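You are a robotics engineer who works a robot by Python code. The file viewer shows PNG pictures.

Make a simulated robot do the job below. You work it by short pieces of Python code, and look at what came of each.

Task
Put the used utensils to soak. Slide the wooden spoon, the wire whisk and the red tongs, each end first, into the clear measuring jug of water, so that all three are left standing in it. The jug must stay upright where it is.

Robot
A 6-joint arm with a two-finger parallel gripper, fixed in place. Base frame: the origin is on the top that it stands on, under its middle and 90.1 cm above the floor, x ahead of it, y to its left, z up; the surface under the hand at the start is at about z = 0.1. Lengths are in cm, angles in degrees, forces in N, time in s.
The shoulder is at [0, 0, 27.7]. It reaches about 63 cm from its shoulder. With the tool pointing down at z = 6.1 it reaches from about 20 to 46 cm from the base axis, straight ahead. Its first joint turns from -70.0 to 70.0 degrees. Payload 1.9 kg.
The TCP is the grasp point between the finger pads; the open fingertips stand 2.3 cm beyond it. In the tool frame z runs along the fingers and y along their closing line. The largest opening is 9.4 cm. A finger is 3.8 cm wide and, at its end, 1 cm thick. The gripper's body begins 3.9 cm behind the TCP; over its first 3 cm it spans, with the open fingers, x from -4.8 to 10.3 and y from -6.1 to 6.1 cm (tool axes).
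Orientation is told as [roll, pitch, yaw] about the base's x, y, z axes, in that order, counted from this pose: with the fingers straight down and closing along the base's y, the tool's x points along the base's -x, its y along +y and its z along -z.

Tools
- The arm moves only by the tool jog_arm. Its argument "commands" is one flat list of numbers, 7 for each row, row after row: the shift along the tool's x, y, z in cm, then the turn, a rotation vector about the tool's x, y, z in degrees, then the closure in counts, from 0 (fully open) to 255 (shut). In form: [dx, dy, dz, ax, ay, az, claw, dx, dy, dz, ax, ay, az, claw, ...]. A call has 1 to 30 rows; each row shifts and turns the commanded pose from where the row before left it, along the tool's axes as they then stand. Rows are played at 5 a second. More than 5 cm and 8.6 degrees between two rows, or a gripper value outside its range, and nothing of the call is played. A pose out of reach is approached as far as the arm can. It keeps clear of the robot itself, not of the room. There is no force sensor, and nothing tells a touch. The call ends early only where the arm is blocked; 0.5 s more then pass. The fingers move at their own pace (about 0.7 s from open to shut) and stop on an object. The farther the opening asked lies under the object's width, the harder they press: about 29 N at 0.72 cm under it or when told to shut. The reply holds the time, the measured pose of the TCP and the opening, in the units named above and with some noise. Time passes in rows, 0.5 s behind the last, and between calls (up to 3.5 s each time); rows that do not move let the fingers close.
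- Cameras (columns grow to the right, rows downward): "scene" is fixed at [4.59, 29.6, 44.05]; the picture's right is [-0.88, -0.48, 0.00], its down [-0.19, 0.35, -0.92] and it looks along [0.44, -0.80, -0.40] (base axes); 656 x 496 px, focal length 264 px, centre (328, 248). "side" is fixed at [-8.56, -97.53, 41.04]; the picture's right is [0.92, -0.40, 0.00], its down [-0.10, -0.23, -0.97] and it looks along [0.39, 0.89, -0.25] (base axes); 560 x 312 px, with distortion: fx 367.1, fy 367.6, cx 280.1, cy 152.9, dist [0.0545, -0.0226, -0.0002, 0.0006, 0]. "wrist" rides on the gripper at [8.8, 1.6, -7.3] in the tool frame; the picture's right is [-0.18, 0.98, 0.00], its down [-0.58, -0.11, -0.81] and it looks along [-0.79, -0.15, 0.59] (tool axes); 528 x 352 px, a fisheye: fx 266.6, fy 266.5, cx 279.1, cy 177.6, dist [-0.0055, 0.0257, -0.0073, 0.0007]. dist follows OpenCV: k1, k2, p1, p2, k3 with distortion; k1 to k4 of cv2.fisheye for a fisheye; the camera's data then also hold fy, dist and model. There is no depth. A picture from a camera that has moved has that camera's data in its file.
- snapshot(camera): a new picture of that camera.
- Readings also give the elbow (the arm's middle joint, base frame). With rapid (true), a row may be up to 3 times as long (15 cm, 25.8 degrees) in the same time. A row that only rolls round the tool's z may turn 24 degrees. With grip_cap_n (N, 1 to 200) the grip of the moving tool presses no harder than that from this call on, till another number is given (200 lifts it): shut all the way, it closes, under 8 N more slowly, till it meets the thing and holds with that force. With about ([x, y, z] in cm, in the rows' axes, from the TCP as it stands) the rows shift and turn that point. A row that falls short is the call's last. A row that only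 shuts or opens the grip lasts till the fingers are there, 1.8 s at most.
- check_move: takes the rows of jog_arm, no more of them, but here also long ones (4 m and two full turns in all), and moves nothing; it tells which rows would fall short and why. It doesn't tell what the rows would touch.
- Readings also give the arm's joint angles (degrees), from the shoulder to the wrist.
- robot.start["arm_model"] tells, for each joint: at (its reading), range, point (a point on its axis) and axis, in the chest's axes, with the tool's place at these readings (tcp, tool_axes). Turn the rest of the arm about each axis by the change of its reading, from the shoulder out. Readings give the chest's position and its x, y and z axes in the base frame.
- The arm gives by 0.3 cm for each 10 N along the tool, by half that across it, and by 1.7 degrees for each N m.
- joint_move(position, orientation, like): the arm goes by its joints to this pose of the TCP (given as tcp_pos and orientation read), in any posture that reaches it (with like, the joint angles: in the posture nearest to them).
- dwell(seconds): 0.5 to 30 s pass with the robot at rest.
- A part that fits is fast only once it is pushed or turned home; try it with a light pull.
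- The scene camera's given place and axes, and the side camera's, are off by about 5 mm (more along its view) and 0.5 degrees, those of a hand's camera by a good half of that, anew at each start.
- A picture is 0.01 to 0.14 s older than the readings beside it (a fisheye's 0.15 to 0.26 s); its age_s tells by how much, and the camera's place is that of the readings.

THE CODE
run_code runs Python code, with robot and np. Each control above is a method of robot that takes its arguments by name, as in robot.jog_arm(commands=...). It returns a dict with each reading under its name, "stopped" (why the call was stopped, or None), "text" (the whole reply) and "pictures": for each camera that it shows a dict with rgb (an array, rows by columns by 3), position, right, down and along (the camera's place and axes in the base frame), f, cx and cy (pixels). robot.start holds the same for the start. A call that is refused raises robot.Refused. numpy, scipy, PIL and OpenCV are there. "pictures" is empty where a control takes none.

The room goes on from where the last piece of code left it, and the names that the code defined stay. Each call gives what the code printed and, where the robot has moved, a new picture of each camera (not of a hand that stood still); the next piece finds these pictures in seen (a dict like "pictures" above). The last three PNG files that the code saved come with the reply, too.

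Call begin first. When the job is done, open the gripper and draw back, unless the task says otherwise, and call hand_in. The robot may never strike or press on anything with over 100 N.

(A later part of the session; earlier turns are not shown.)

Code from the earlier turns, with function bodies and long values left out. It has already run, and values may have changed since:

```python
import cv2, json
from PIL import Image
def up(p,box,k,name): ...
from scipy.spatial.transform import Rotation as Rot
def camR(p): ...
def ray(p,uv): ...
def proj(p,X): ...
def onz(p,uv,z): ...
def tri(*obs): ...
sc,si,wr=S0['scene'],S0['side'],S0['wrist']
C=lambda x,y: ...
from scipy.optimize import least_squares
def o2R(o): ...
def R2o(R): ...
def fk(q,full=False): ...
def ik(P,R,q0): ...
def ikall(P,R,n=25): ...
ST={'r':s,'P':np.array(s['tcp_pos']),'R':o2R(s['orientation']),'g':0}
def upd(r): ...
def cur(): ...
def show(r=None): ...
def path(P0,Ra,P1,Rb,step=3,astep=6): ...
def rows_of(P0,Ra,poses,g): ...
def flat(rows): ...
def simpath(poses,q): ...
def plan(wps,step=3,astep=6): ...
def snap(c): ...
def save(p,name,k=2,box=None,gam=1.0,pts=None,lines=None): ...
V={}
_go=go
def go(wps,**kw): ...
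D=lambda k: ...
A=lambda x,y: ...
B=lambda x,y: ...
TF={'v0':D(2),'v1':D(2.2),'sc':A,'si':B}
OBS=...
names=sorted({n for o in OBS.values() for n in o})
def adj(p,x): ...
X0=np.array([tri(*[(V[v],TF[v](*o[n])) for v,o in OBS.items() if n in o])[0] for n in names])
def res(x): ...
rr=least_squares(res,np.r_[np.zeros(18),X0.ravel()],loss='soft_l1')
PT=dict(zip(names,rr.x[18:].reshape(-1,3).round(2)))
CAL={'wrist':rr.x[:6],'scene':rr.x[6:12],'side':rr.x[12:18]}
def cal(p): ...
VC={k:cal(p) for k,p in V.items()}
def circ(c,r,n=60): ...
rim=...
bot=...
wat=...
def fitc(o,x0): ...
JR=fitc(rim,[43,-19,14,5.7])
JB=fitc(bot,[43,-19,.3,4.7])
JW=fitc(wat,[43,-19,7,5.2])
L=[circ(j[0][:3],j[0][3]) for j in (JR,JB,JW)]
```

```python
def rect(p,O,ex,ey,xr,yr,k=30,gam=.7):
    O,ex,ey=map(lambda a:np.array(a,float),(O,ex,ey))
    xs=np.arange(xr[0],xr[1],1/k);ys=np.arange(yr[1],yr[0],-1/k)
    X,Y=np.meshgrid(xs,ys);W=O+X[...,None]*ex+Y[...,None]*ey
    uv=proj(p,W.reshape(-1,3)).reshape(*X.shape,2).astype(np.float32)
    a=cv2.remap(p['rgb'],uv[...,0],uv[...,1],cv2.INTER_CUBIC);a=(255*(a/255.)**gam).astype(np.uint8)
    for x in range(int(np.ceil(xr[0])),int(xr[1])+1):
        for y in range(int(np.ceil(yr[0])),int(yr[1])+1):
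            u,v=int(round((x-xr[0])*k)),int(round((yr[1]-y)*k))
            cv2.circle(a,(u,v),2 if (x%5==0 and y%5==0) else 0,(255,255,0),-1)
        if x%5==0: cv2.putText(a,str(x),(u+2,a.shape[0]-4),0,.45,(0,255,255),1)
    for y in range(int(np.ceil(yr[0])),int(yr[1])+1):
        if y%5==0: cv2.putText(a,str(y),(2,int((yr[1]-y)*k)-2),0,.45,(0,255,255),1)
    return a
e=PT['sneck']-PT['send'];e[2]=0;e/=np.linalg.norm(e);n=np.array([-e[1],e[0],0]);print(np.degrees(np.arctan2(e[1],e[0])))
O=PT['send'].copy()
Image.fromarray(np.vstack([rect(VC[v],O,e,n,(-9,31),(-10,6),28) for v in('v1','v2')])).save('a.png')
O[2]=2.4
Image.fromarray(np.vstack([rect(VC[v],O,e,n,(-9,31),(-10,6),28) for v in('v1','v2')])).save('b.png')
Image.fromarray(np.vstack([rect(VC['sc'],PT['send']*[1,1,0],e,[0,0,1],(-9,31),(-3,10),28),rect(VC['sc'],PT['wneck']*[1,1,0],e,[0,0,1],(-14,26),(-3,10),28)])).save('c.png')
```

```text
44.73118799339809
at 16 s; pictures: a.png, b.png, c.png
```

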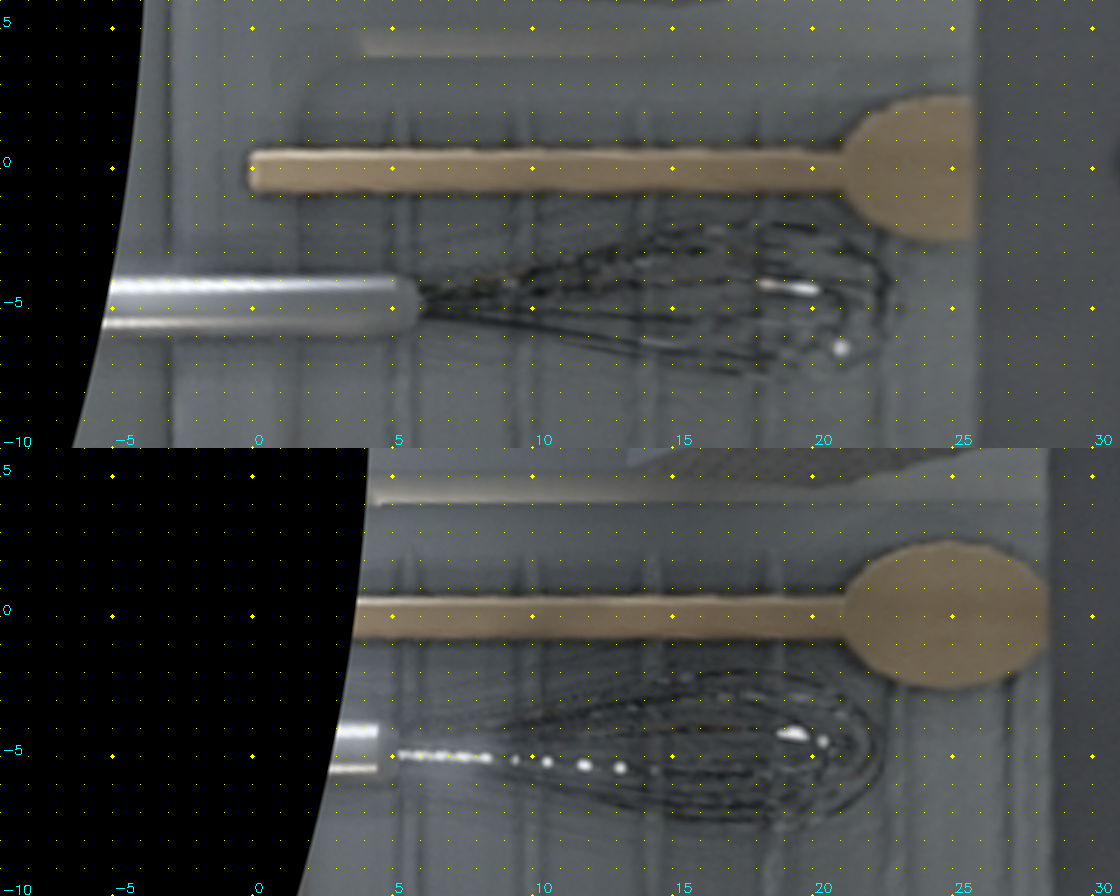

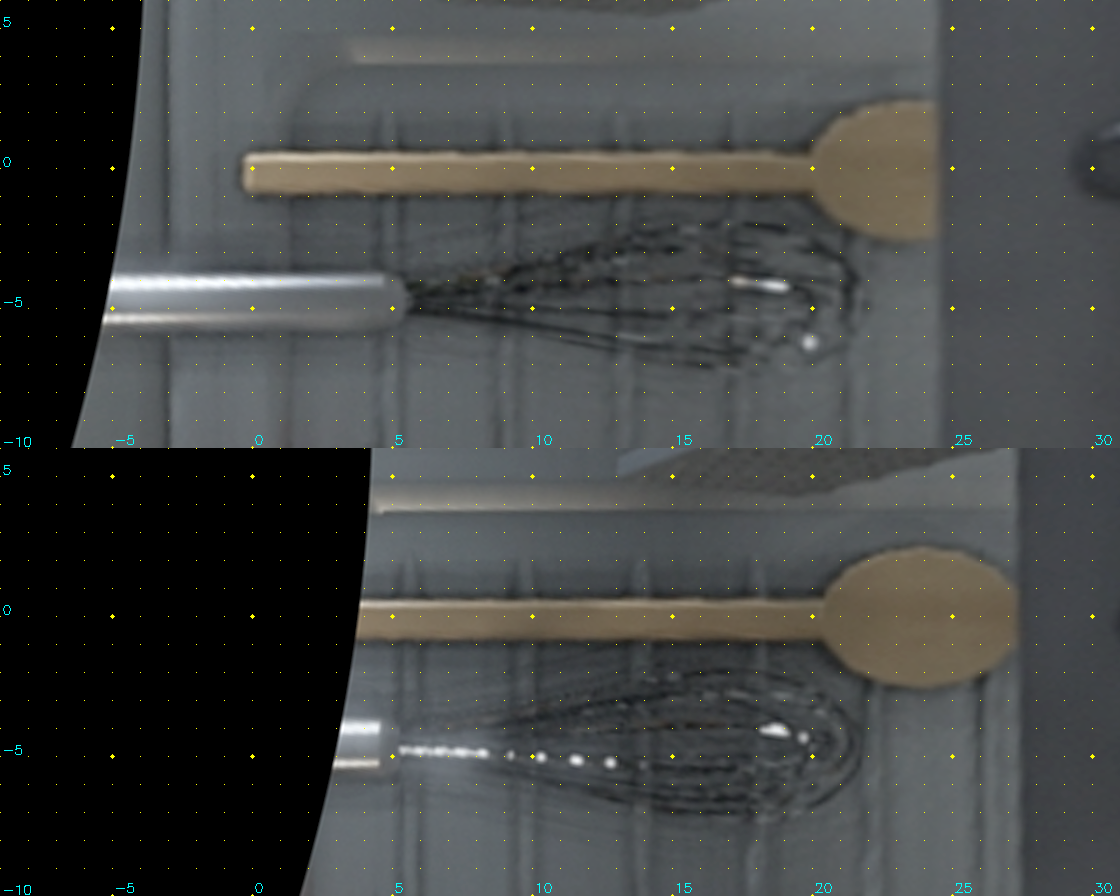

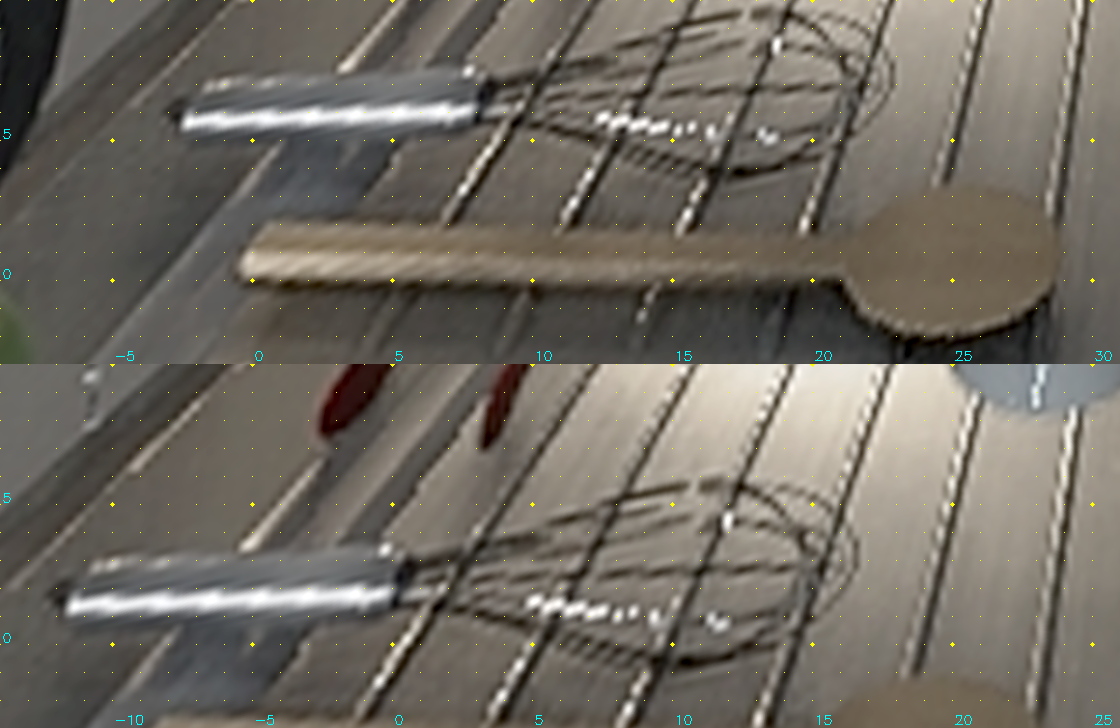

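```python
JC=np.array([42.8,-19.5,0]);AZ=np.degrees(np.arctan2(JC[1],JC[0]))
def dirv(a): return np.array([np.cos(np.radians(a)),np.sin(np.radians(a)),0])
def Rup(az,lean=0,side=0):
    # tool z toward azimuth az, tool x up; lean tips the top away along az; side rolls about tool z
    z=dirv(az);x=np.array([0,0,1.]);y=np.cross(z,x);R=np.array([x,y,z]).T
    return R@Rot.from_euler('y',-lean,degrees=True).as_matrix()@Rot.from_euler('z',side,degrees=True).as_matrix()
print(Rup(0,10).round(2))
for az in(-55,-40,-25,-10,5):
  for lean,h in((0,39),(0,23),(10,23),(20,22)):
    R=Rup(az,lean);P=JC+[0,0,h]+dirv(az)*(lean*.4)-1.85*R[:,2]
    print(az,lean,h,[q.tolist() for q in ikall(P,R,8)])
cnt=lambda w:float(np.clip(255*(1-w/9.4),0,255))
G=PT['send']+6.5*e;print(G)
go([((22,-17,20),(0,0,10)),((G[0],G[1],9),(0,0,44.7))],g=cnt(3.6))
robot.dwell(seconds=.5)
p=cal(snap('wrist'));save(p,'a.png',2.5,box=(100,0,528,230),gam=.7,lines=[np.linspace(PT['send'],PT['sneck'],20)],pts=[[G[0],G[1],6.7],[G[0],G[1],1]])
```

```text
[[ 0.17  0.    0.98]
 [ 0.   -1.    0.  ]
 [ 0.98  0.   -0.17]]
-55 0 39 [[7.6, 29.2, 0.0, 97.1, -136.8, 66.7, -63.3], [7.6, 29.2, 0.0, 97.0, 79.7, -66.8, 153.1]]
-55 0 23 [[7.6, 54.4, 0.0, 102.8, -156.5, 89.1, -43.4]]
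-55 10 23 [[12.7, 52.5, 0.0, 92.6, -144.9, 65.7, -45.5], [12.7, 52.5, 0.0, 92.6, 71.0, -65.7, 170.3]]
-55 20 22 [[17.5, 55.6, 0.0, 76.9, -125.4, 45.0, -57.6], [17.5, 55.6, 0.0, 76.9, 78.0, -45.0, 145.8]]
-40 0 39 [[14.8, 23.8, 0.0, 106.7, -158.5, 54.2, -40.8], [14.8, 23.8, 0.0, 106.7, 50.3, -54.3, 167.9]]
-40 0 23 []
-40 10 23 []
-40 20 22 [[20.7, 53.4, 0.0, 82.2, -150.7, 34.9, -36.4], [20.7, 53.4, 0.0, 82.2, 47.2, -35.0, 161.5]]
-25 0 39 []
-25 0 23 [[24.2, 50.7, 0.0, 116.1, 153.7, 91.6, -27.4]]
-25 10 23 [[24.3, 48.7, 0.0, 102.8, 17.1, -60.3, -164.3]]
-25 20 22 []
-10 0 39 [[33.6, 23.5, 0.0, 107.2, 132.0, 53.6, 10.8], [33.6, 23.5, 0.0, 107.2, -19.6, -53.6, -140.9]]
-10 0 23 [[33.6, 51.5, 0.0, 113.0, 128.9, 90.3, -20.3], [33.5, 51.4, 0.0, 113.0, 2.4, -90.4, -146.9]]
-10 10 23 [[30.6, 49.6, 0.0, 100.5, 137.5, 61.2, -3.7], [30.6, 49.6, 0.0, 100.5, -9.4, -61.3, -150.7]]
-10 20 22 [[28.1, 53.3, 0.0, 82.4, 135.2, 34.4, 17.1], [28.0, 53.3, 0.0, 82.5, -27.1, -34.5, -145.3]]
5 0 39 [[41.0, 28.7, 0.0, 97.9, 102.1, 65.8, 26.1], [41.0, 28.7, 0.0, 97.9, -42.1, -65.8, -118.1]]
5 0 23 [[41.0, 54.1, 0.0, 103.7, 105.7, 89.0, -9.8], [41.0, 54.1, 0.0, 103.7, -21.9, -89.1, -137.5]]
5 10 23 [[36.0, 52.3, 0.0, 93.3, 110.8, 65.3, 8.9], [36.0, 52.3, 0.0, 93.3, -33.6, -65.3, -135.6]]
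5 20 22 [[31.3, 55.4, 0.0, 77.4, 103.9, 44.2, 33.4], [31.3, 55.4, 0.0, 77.4, -53.1, -44.2, -123.7]]
[ 14.57770717 -19.93542018   0.97      ]
t 19.3 P [14.48, -19.9, 8.85] o [0.0, -0.2, 44.9] w 3.61 q [54.1, 42.0, 0.0, 129.0, -1.6, 10.3, -102.4] stop None
at 20 s; pictures: scene, wrist, side, a.png
```

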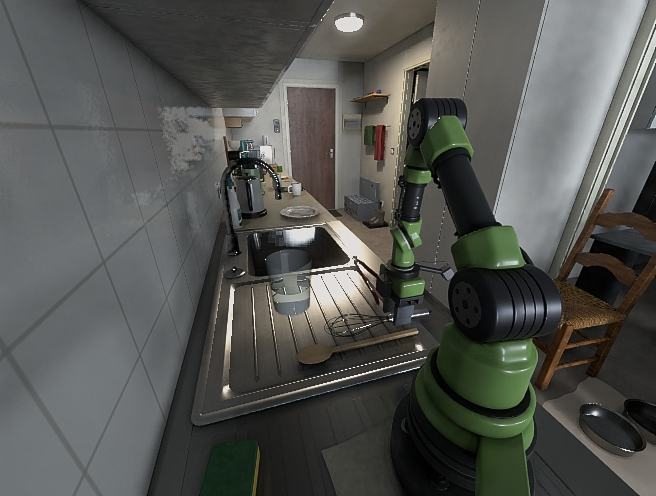

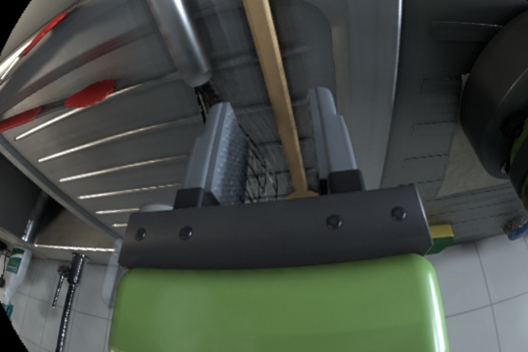

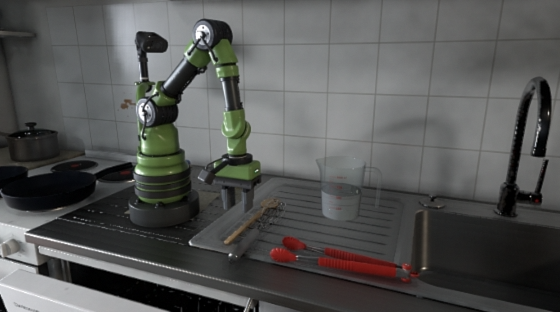

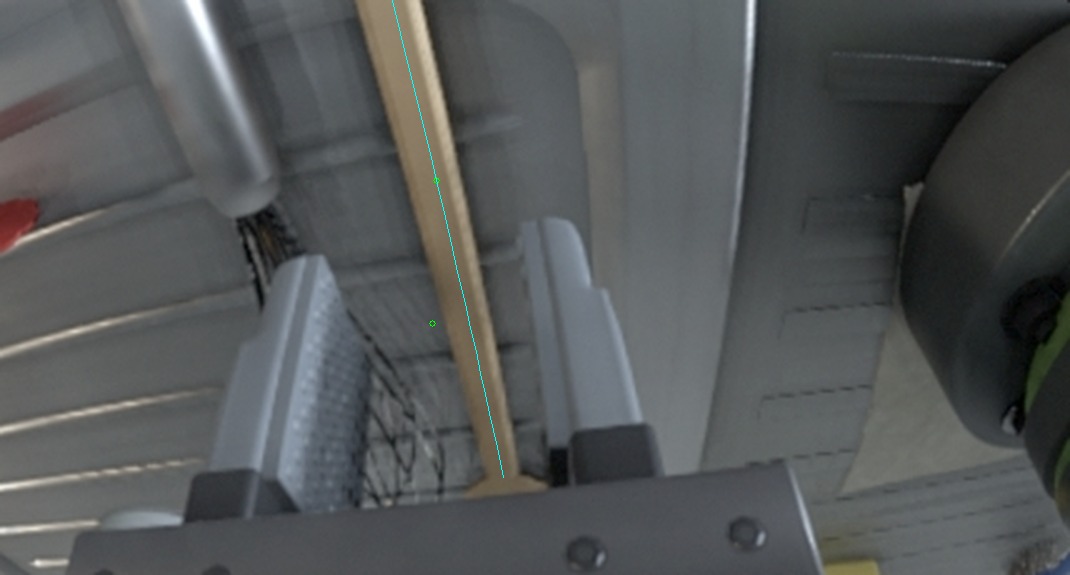

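```python
go([((G[0],G[1],2.8),(0,0,44.7))],step=1,dry=True)
go([((G[0],G[1],4.2),(0,0,44.7))],step=1.2)
def fingers(P,R,w):
    L=[]
    for sg in(-1,1):
        L.append(np.array([P+R@np.array([x,sg*w/2,z]) for x,z in((1.9,-2),(1.9,2.3),(-1.9,2.3),(-1.9,-2))]))
    return L
def look(lines=None,pts=None,wbox=(120,0,440,230),sbox=(240,180,460,400),dbox=(170,100,420,300),fing=True):
    robot.dwell(seconds=.5)
    P,R=cur();L=list(lines or [])+(fingers(P,R,ST['r']['width']) if fing else [])
    out={}
    for c,nm,box in(('wrist','a.png',wbox),('scene','b.png',sbox),('side','c.png',dbox)):
        p=cal(snap(c));out[c]=p
        save(p,nm,min(1100/(box[2]-box[0]),900/(box[3]-box[1])),box=box,gam=.7,lines=L,pts=pts)
    ST['look']=out;return out
o=look(sbox=(340,270,450,370),dbox=(190,180,300,270))
```

```text
rows 7 bad []
[  54.1   44.2    0.   128.7   -0.7    8.2 -102.4] 0.0
[ 5.400e+01  4.630e+01  0.000e+00  1.283e+02 -1.000e-01  6.300e+00
 -1.019e+02] 0.0
[  54.    48.4    0.   127.8    0.6    4.4 -101.6] 0.0
[  53.9   50.5    0.   127.2    1.5    2.7 -101.5] 0.0
[  53.9   52.6    0.   126.6    3.6    1.  -102.8] 0.0
[ 53.9  54.6   0.  125.8  -3.6  -0.5 -94.7] 0.0
[ 53.8  56.7   0.  125.    0.4  -2.  -97.9] 0.0
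[ 53.8  56.7   0.  125.    0.4  -2.  -97.9] 0.0
every row is in reach
t 21.2 P [14.67, -20.0, 4.38] o [0.0, 0.0, 44.8] w 3.61 q [53.8, 53.0, 0.0, 126.2, 2.5, 0.9, -101.4] stop None
at 22 s; pictures: scene, wrist, side, a.png, b.png, c.png
```

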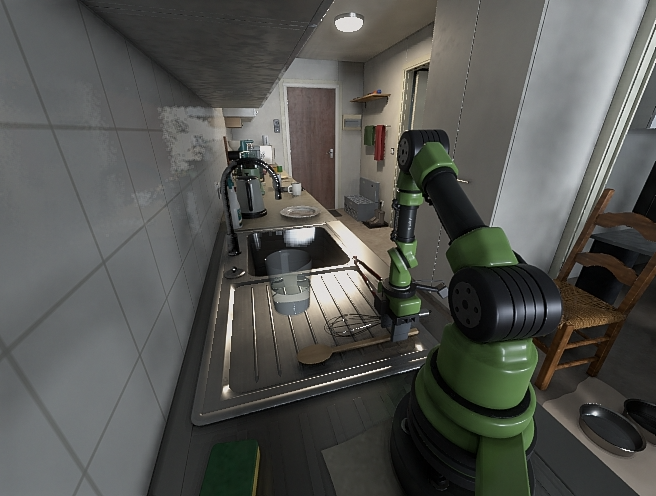

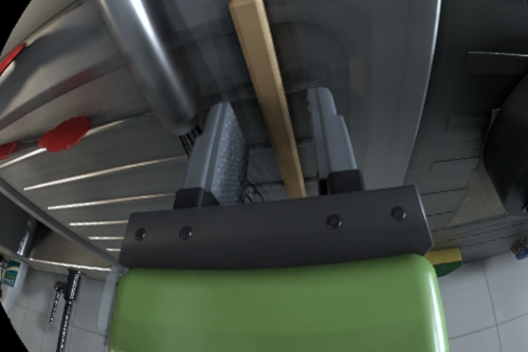

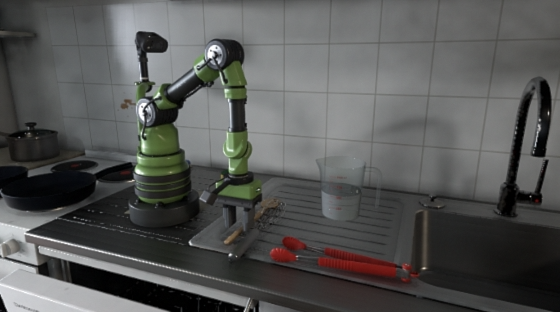

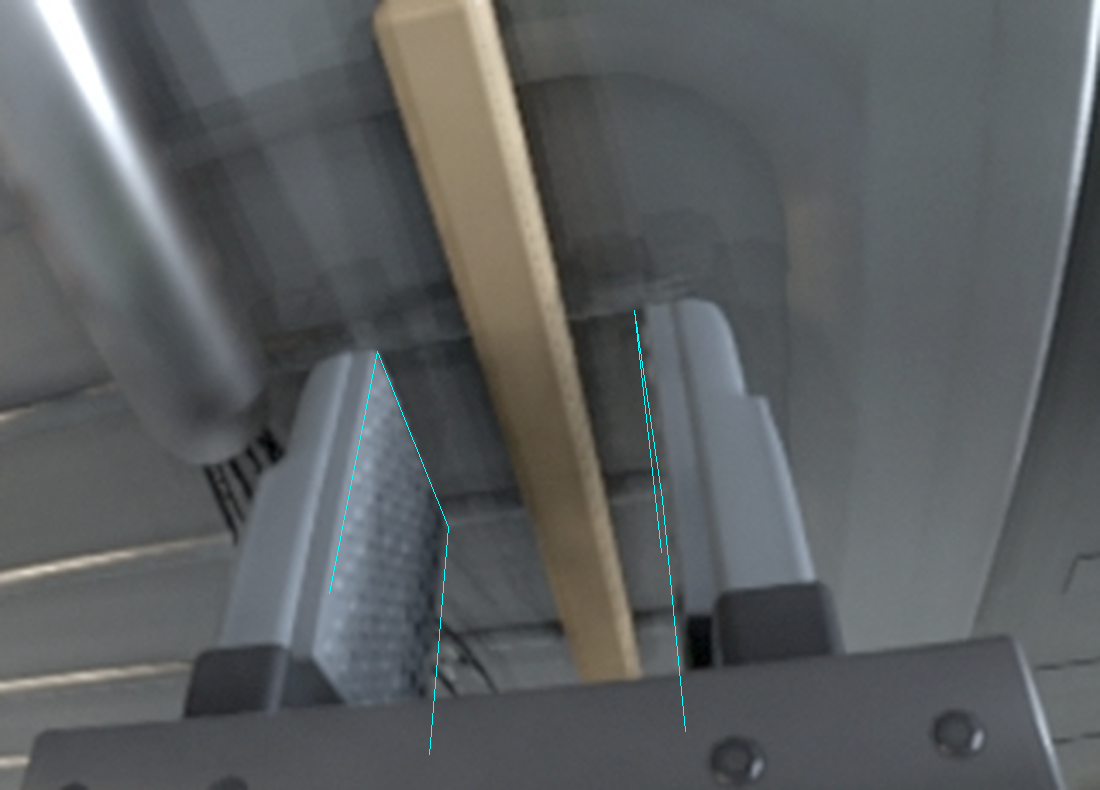

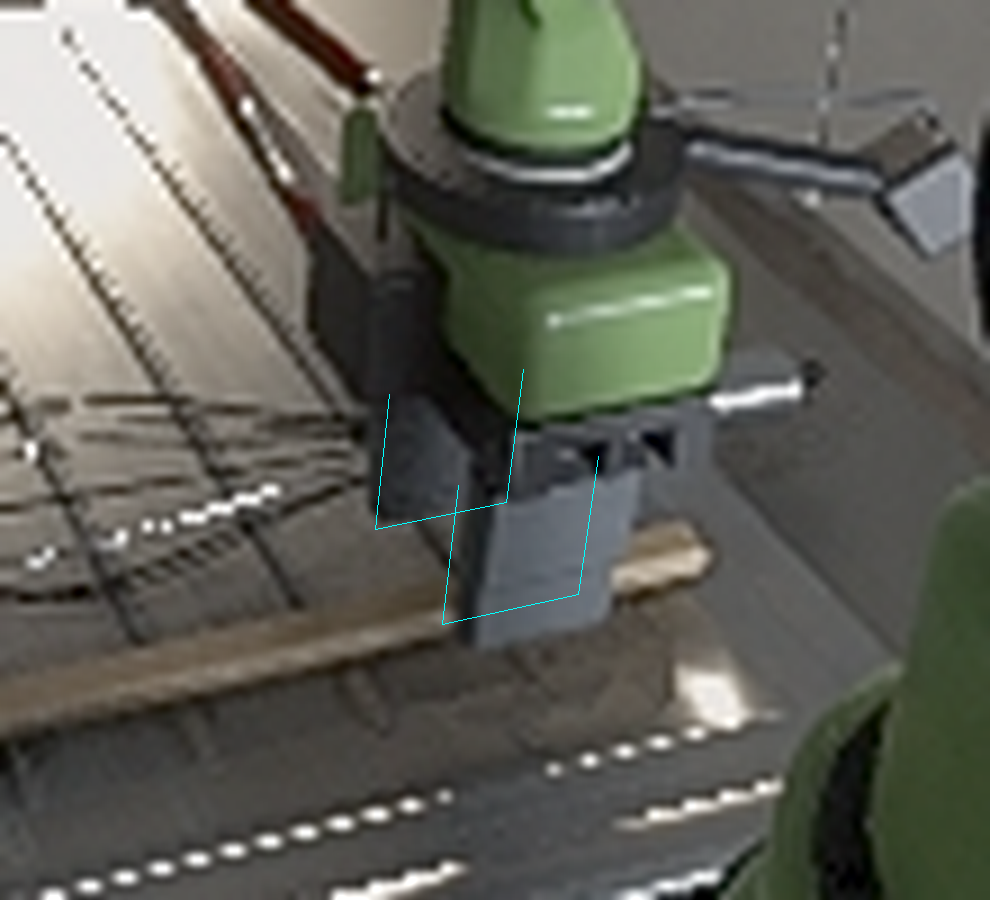

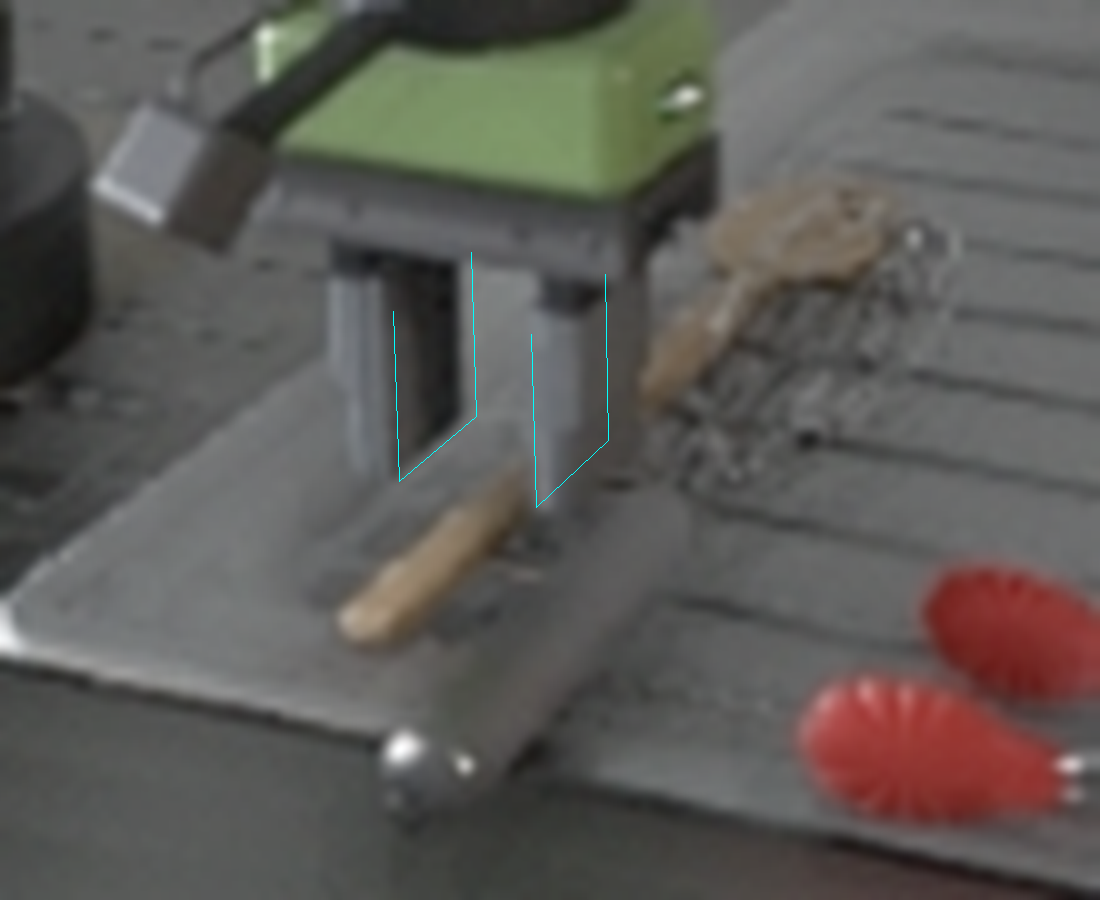

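```python
def avg(n=5):
    rs=[robot.dwell(seconds=.5) for i in range(n)]
    r=dict(rs[-1]);r['tcp_pos']=np.mean([x['tcp_pos'] for x in rs],0).round(2)
    r['orientation']=R2o(Rot.from_matrix([o2R(x['orientation']) for x in rs]).mean().as_matrix()).round(3)
    upd(r);return r
def grip(g,**kw):
    ST['g']=g;r=robot.jog_arm(commands=[0,0,0,0,0,0,g]*1+[0,0,0,0,0,0,g]*3,**kw);upd(r);show(r);return r
show(avg())
go([((G[0],G[1],2.7),(0,0,44.7))],step=.6)
show(avg(3))
grip(255,grip_cap_n=25)
avg(3);Pg,Rg=cur()
SP=dict(tip=Rg.T@(PT['send']*[1,1,0]+28.7*e+[0,0,.7]-Pg),end=Rg.T@(PT['send']*[1,1,0]+[0,0,.8]-Pg));print(SP)
go([((G[0],G[1],10),(0,0,44.7))],step=1.2)
def held(d):
    P,R=cur();return np.linspace(P+R@d['end'],P+R@d['tip'],15)
o=look(lines=[held(SP)],sbox=(270,250,450,380),dbox=(170,150,330,270))
```

```text
t 24.2 P [ 14.65 -20.     4.37] o [ 0.   0.  44.8] w 3.61 q [53.9, 53.1, 0.0, 126.2, 2.5, 0.9, -101.5] stop None
t 25.4 P [14.54, -19.86, 2.61] o [0.1, 0.1, 44.4] w 3.61 q [54.1, 57.2, 0.0, 124.7, 0.3, -2.1, -97.7] stop None
t 26.9 P [ 14.54 -19.85   2.61] o [ 0.1  0.  44.2] w 3.61 q [54.1, 57.2, 0.0, 124.7, 0.4, -2.1, -97.7] stop None
t 28.6 P [14.53, -19.85, 2.61] o [0.1, 0.0, 44.3] w 1.27 q [54.1, 57.2, 0.0, 124.7, -0.1, -2.1, -97.3] stop None
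{'tip': array([-22.17385626,   0.06928015,   1.91012383]), 'end': array([ 6.52533102, -0.14652911,  1.80974701])}
t 32.1 P [14.52, -20.07, 9.96] o [0.0, 0.2, 44.8] w 1.27 q [54.1, 39.4, 0.0, 128.6, -3.8, 13.8, -102.0] stop None
at 33 s; pictures: scene, wrist, side, a.png, b.png, c.png
```

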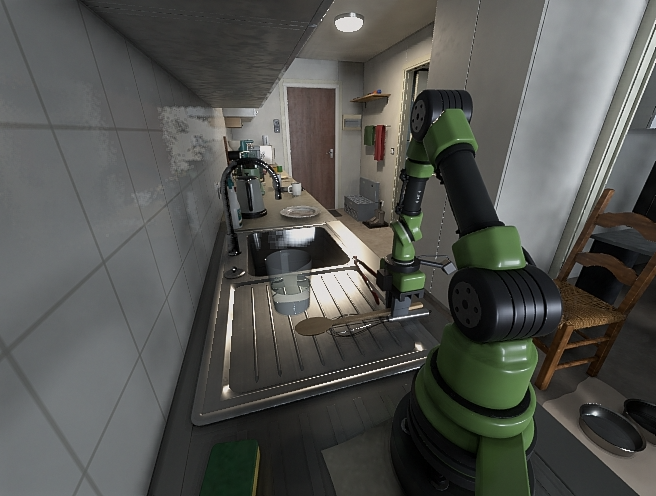

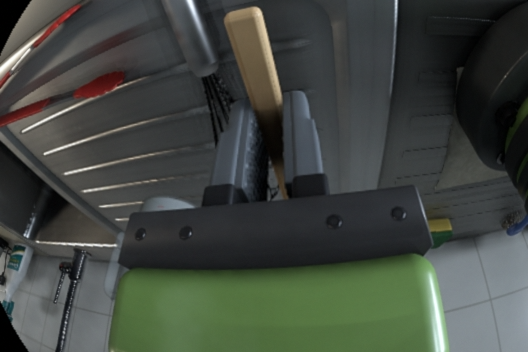

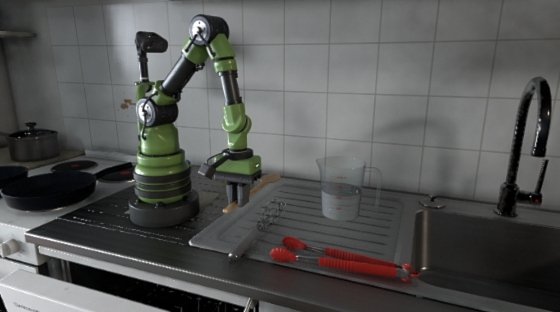

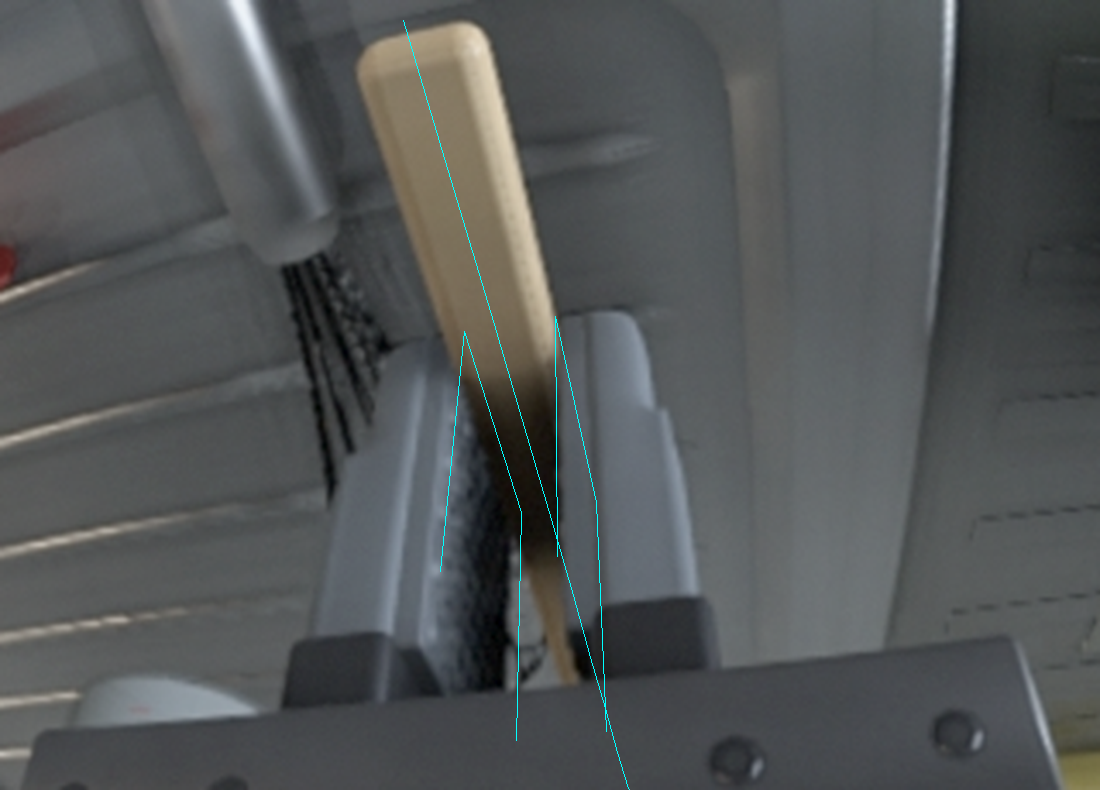

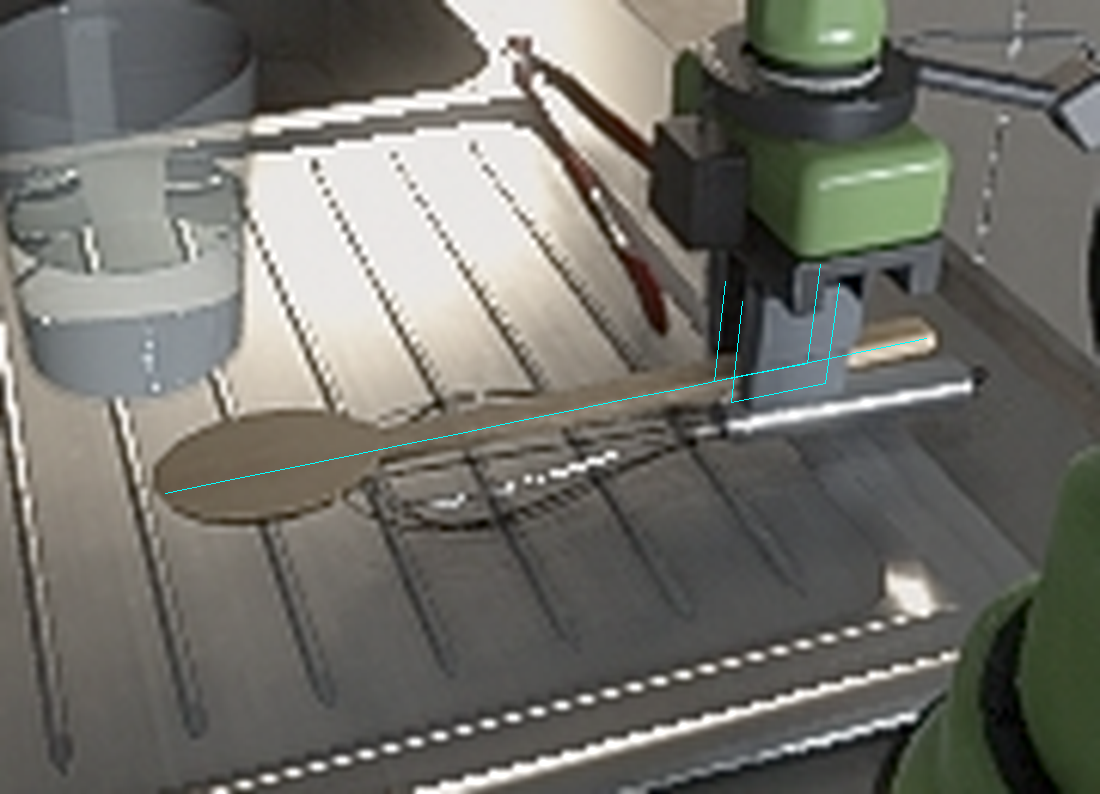

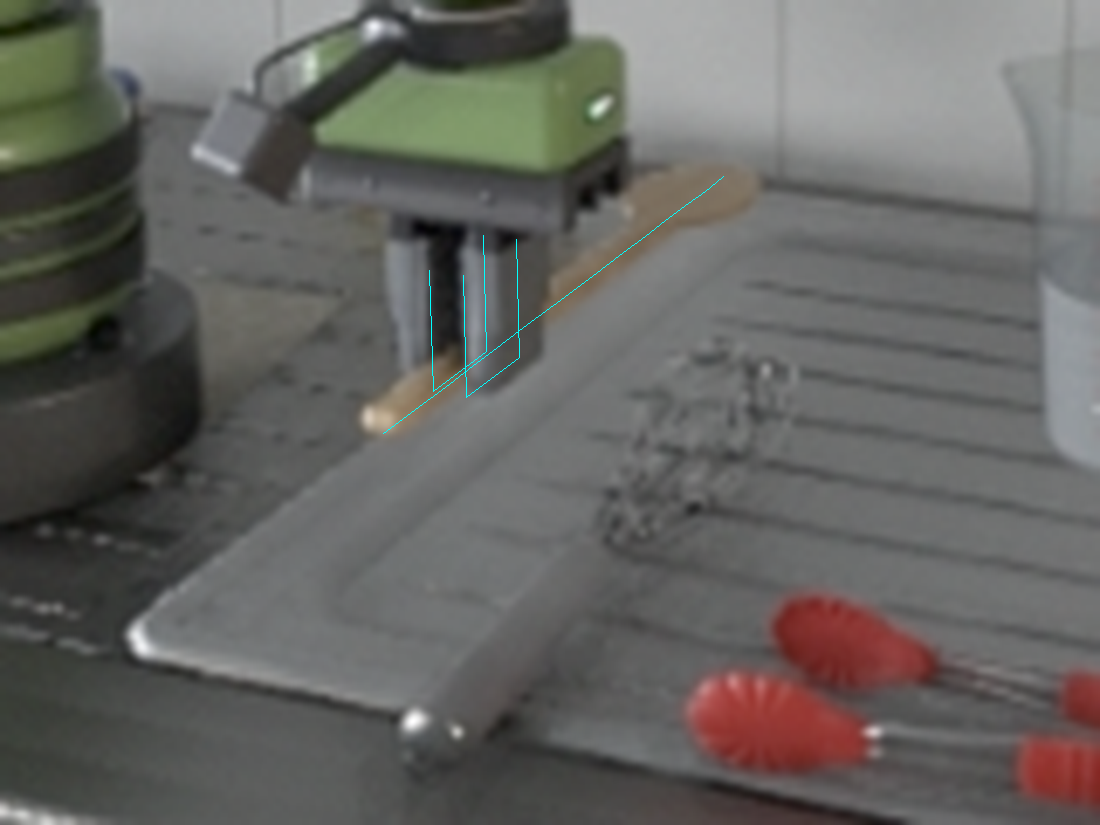

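```python
E=dirv(44.7)
print('wall e',[onz(VC['sc'],uv,0)@E for uv in((150,490),(200,310))],[onz(VC['si'],uv,0)@E for uv in((250,173),(400,192))])
we=onz(VC['si'],(400,192),0)@E
o_,d_=ray(VC['sc'],(130,42));X=o_+d_*(we-o_@E)/(d_@E);print('cab underside',X)
print('cab front',[onz(VC['sc'],uv,X[2])@E for uv in((333,2),(290,62))])
def jplan(qs,step=3,astep=6):
    q0=np.array(ST['r']['joint angles']);P0,Ra=cur();Pf,Rf=fk(q0);dP=P0-Pf;dR=Ra@Rf.T
    Q=[]
    for q1 in qs:
        q1=np.array(q1);n=1
        while True:
            qq=[q0+(q1-q0)*i/n for i in range(n+1)];F=[fk(q) for q in qq]
            if all(np.linalg.norm(a[0]-b[0])<=step and np.degrees(Rot.from_matrix(a[1].T@b[1]).magnitude())<=astep for a,b in zip(F,F[1:])) and np.abs(q1-q0).max()/n<8:break
            n+=1
        Q+=qq[1:];q0=q1
    return P0,Ra,[(fk(q)[0]+dP,dR@fk(q)[1]) for q in Q],Q
def jgo(qs,d=None,dry=False,**kw):
    P0,Ra,poses,Q=jplan(qs,**kw);rows=rows_of(P0,Ra,poses,ST['g'])
    if dry:
        for i in list(range(0,len(Q),2))+[len(Q)-1]:
            P,R=poses[i];print(i,Q[i].round(0),P.round(1),*([(P+R@v).round(1) for v in d.values()] if d else []),'cam',(P+R@[10.3,1.6,-8]).round(1))
        print(robot.check_move(commands=flat(rows[:30]))['text']);return
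    for i in range(0,len(rows),30):
        r=upd(robot.jog_arm(commands=flat(rows[i:i+30])))
        if r['stopped']: show();raise RuntimeError(r['stopped'])
    show()
qa,_=ik(np.array([22,-22,30.]),o2R((0,0,45)),ST['r']['joint angles']);print(qa,_)
R=Rup(-5,8);P=JC+[0,0,40]-1.85*R[:,2]
qb,_=ik(P,R,[35,25,0,100,-30,-50,-130]);print(qb,_)
qm=qb.copy();qm[0]=47
jgo([qa,qm,qb],SP,dry=True)
```

```text
wall e [np.float64(41.554990695178304), np.float64(40.95241812447147)] [np.float64(39.99426375932934), np.float64(39.92941958569389)]
cab underside [57.09435295 -0.92866274 57.40590847]
cab front [np.float64(13.006392306045221), np.float64(13.500387774655517)]
[  45.    20.2    0.    88.9  -24.3   84.1 -114.3] 0.0
[  36.1   21.4    0.    99.2  -47.6  -42.8 -121. ] 0.0
0 [  53.   37.    0.  124.   -6.   22. -103.] [ 15.7 -21.   11.5] [31.2 -5.1  9.5] [ 11.2 -25.7   9.7] cam [  7.4 -27.2  19.6]
2 [  51.   33.    0.  115.  -11.   37. -106.] [ 17.8 -22.3  15.2] [33.  -6.2 13.1] [ 13.4 -27.1  13.5] cam [  9.7 -28.7  23.3]
4 [  49.   29.    0.  107.  -15.   53. -109.] [ 19.6 -23.   19.6] [34.8 -6.8 17.4] [ 15.2 -27.9  17.9] cam [ 11.6 -29.4  27.8]
6 [  47.   24.    0.   98.  -20.   68. -112.] [ 21.  -22.9  24.6] [36.3 -6.8 22.4] [ 16.6 -27.7  22.9] cam [ 12.9 -29.2  32.8]
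8 [  45.   20.    0.   89.  -24.   84. -114.] [ 22.  -21.9  29.9] [37.6 -6.2 27.9] [ 17.4 -26.6  28.1] cam [ 13.6 -28.1  37.9]
10 [  45.   20.    0.   90.  -26.   73. -115.] [ 22.4 -24.7  29.8] [36.1 -7.7 25.4] [ 18.5 -30.1  28.7] cam [ 14.5 -30.4  38.6]
12 [  45.   20.    0.   91.  -28.   62. -115.] [ 23.1 -27.2  30.1] [34.8 -9.6 23.2] [ 20.  -33.2  29.9] cam [ 15.8 -32.4  39.6]
14 [  46.   21.    0.   92.  -30.   51. -116.] [ 24.2 -29.4  30.7] [ 33.7 -11.6  21.3] [ 21.8 -35.7  31.4] cam [ 17.2 -34.   40.9]
16 [  46.   21.    0.   92.  -32.   40. -117.] [ 25.5 -31.2  31.7] [ 32.8 -13.9  19.7] [ 24.  -37.6  33.3] cam [ 18.9 -35.1  42.4]
18 [  46.   21.    0.   93.  -34.   29. -117.] [ 27.  -32.4  32.9] [ 32.2 -16.2  18.5] [ 26.4 -38.6  35.4] cam [ 20.7 -35.6  44. ]
20 [  46.   21.    0.   94.  -36.   18. -118.] [ 28.6 -33.1  34.2] [ 31.8 -18.5  17.7] [ 28.9 -38.9  37.6] cam [ 22.6 -35.6  45.6]
22 [  46.   21.    0.   95.  -38.    7. -118.] [ 30.4 -33.2  35.5] [ 31.8 -20.6  17.2] [ 31.4 -38.4  39.7] cam [ 24.4 -35.   47.1]
24 [  46.   21.    0.   96.  -41.   -4. -119.] [ 32.1 -32.7  36.8] [ 32.2 -22.6  17. ] [ 33.7 -37.   41.7] cam [ 26.2 -33.8  48.5]
26 [  47.   21.    0.   97.  -43.  -15. -120.] [ 33.7 -31.6  38. ] [ 32.8 -24.2  17. ] [ 35.8 -35.   43.5] cam [ 27.7 -32.1  49.7]
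28 [  47.   21.    0.   98.  -45.  -26. -120.] [ 35.1 -29.9  39. ] [ 33.7 -25.5  17.3] [ 37.6 -32.2  44.9] cam [ 28.9 -30.1  50.6]
30 [  47.   21.    0.   99.  -47.  -37. -121.] [ 36.2 -27.8  39.8] [ 34.7 -26.2  17.7] [ 38.8 -29.   46. ] cam [ 29.7 -27.7  51.3]
32 [  43.   21.    0.   99.  -48.  -43. -121.] [ 38.2 -24.3  40.2] [ 36.9 -24.1  17.9] [ 40.9 -24.7  46.4] cam [ 31.5 -24.4  51.5]
34 [  36.   21.    0.   99.  -48.  -43. -121.] [ 41.  -19.2  40.2] [ 39.7 -19.2  17.9] [ 43.7 -19.3  46.4] cam [ 34.4 -20.3  51.5]
34 [  36.   21.    0.   99.  -48.  -43. -121.] [ 41.  -19.2  40.2] [ 39.7 -19.2  17.9] [ 43.7 -19.3  46.4] cam [ 34.4 -20.3  51.5]
every row is in reach
at 33 s; pictures: scene, wrist, side
```

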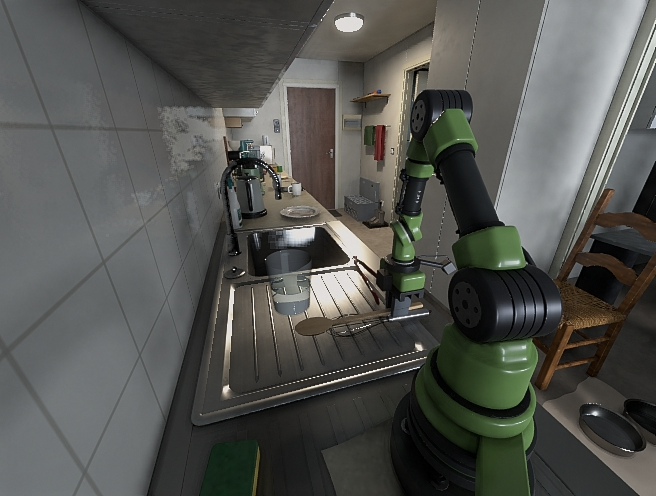

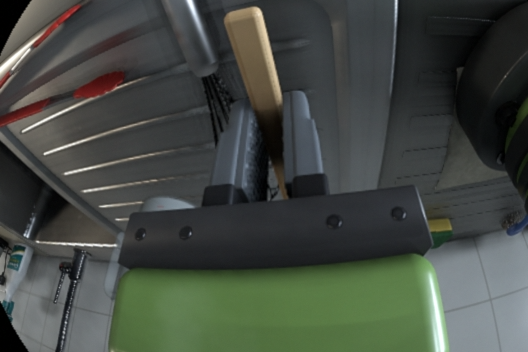

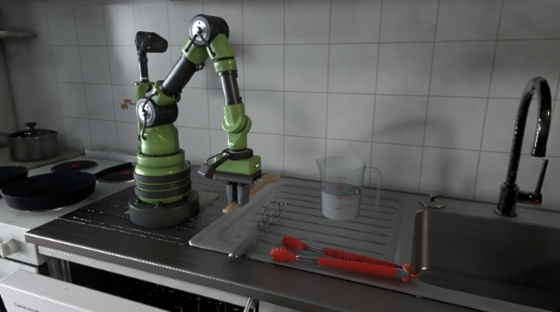

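```python
jgo([qa,qm,qb],SP)
JL=[circ([42.85,-19.5,14.4],5.8),circ([42.7,-19.55,.4],4.8)]
show(avg(3))
o=look(lines=[held(SP)]+JL,sbox=(200,90,420,330),dbox=(260,10,440,230))
```

```text
t 40.8 P [41.17, -19.29, 40.12] o [-1.5, 81.8, 173.7] w 1.27 q [35.9, 21.7, 0.0, 98.9, -47.8, -42.5, -120.7] stop None
t 42.3 P [ 41.17 -19.3   40.11] o [ -1.433  81.8   173.633] w 1.27 q [35.9, 21.7, 0.0, 98.9, -47.8, -42.5, -120.7] stop None
at 43 s; pictures: scene, wrist, side, a.png, b.png, c.png
```

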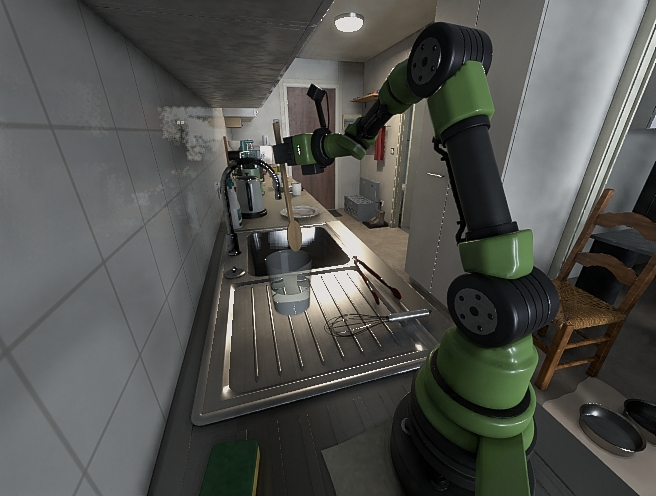

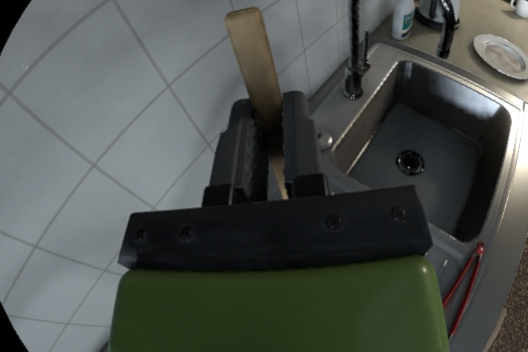

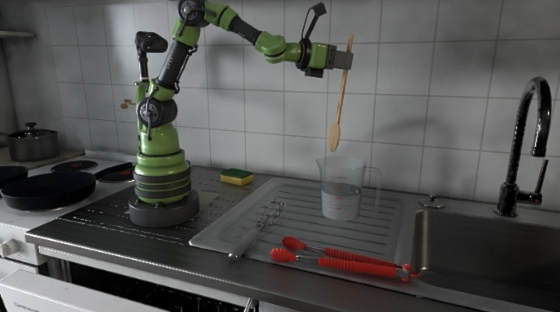

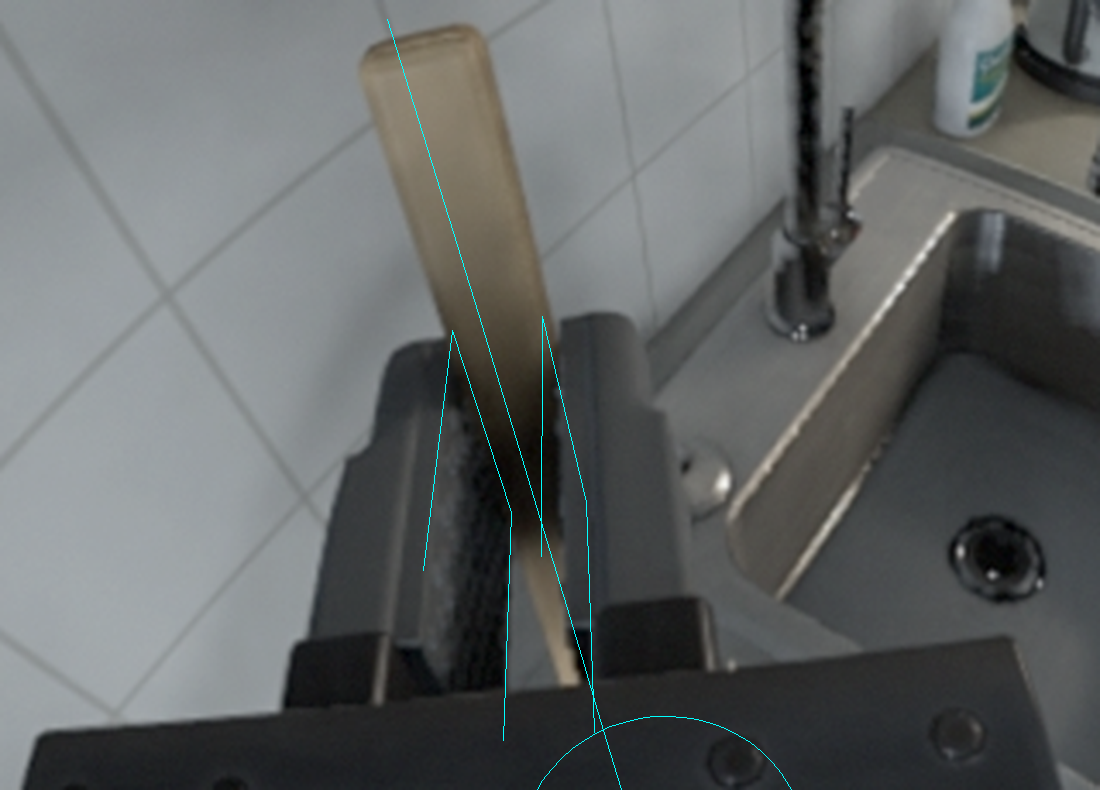

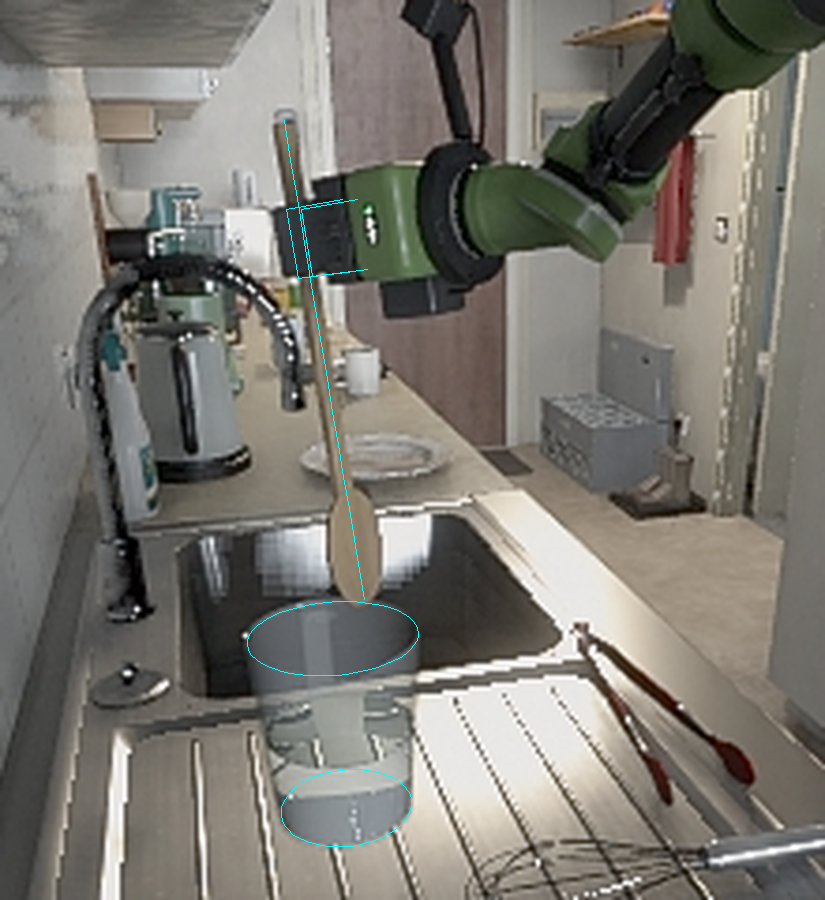

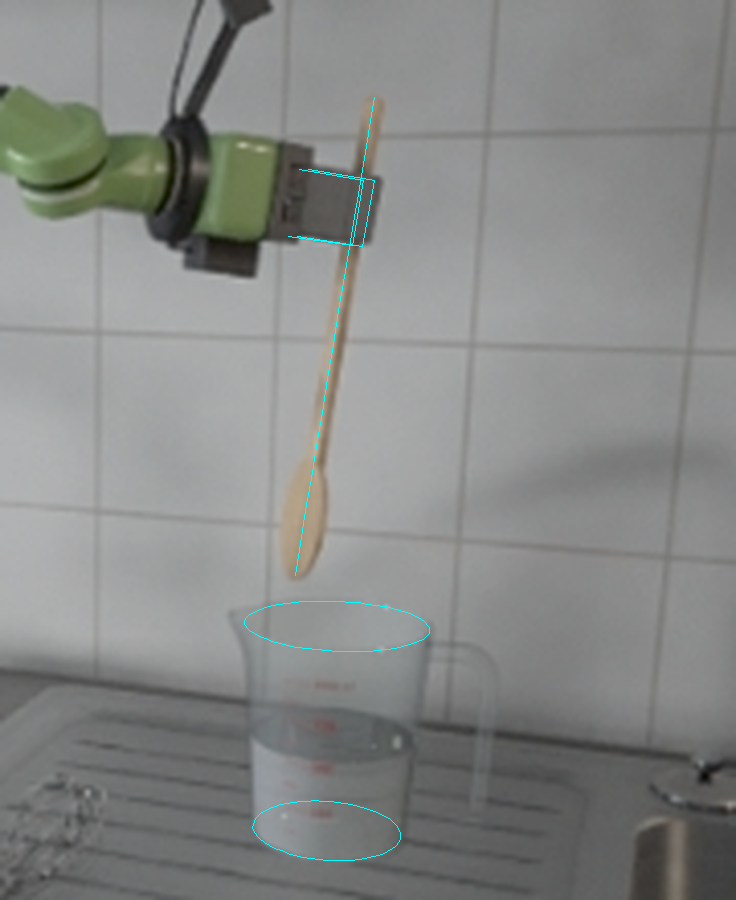

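```python
SP['tip']=SP['tip']+[-.15,0,.1]
def tipose(d,T,R): return (np.array(T,float)-R@d['tip'],R)
R=Rup(-5,9.3);u=dirv(-5)
W=[tipose(SP,JC+[0,0,17]+0.5*u,R),tipose(SP,JC+[0,0,10]+1.2*u,R),tipose(SP,JC+[0,0,2.5]+2.0*u,R)]
go(W,step=1.2)
show(avg(3))
JB_s=(230,170,350,330);JB_d=(290,90,410,230)
o=look(lines=[held(SP)]+JL,sbox=JB_s,dbox=JB_d)
```

```text
t 46.8 P [46.43, -19.75, 24.96] o [1.8, 80.6, 176.9] w 1.27 q [31.5, 49.5, 0.0, 94.4, -20.2, -57.6, -144.5] stop None
t 48.3 P [ 46.4  -19.78  24.94] o [  1.6  80.6 176.6] w 1.27 q [31.6, 49.5, 0.0, 94.4, -20.3, -57.7, -144.5] stop None
at 49 s; pictures: scene, wrist, side, a.png, b.png, c.png
```

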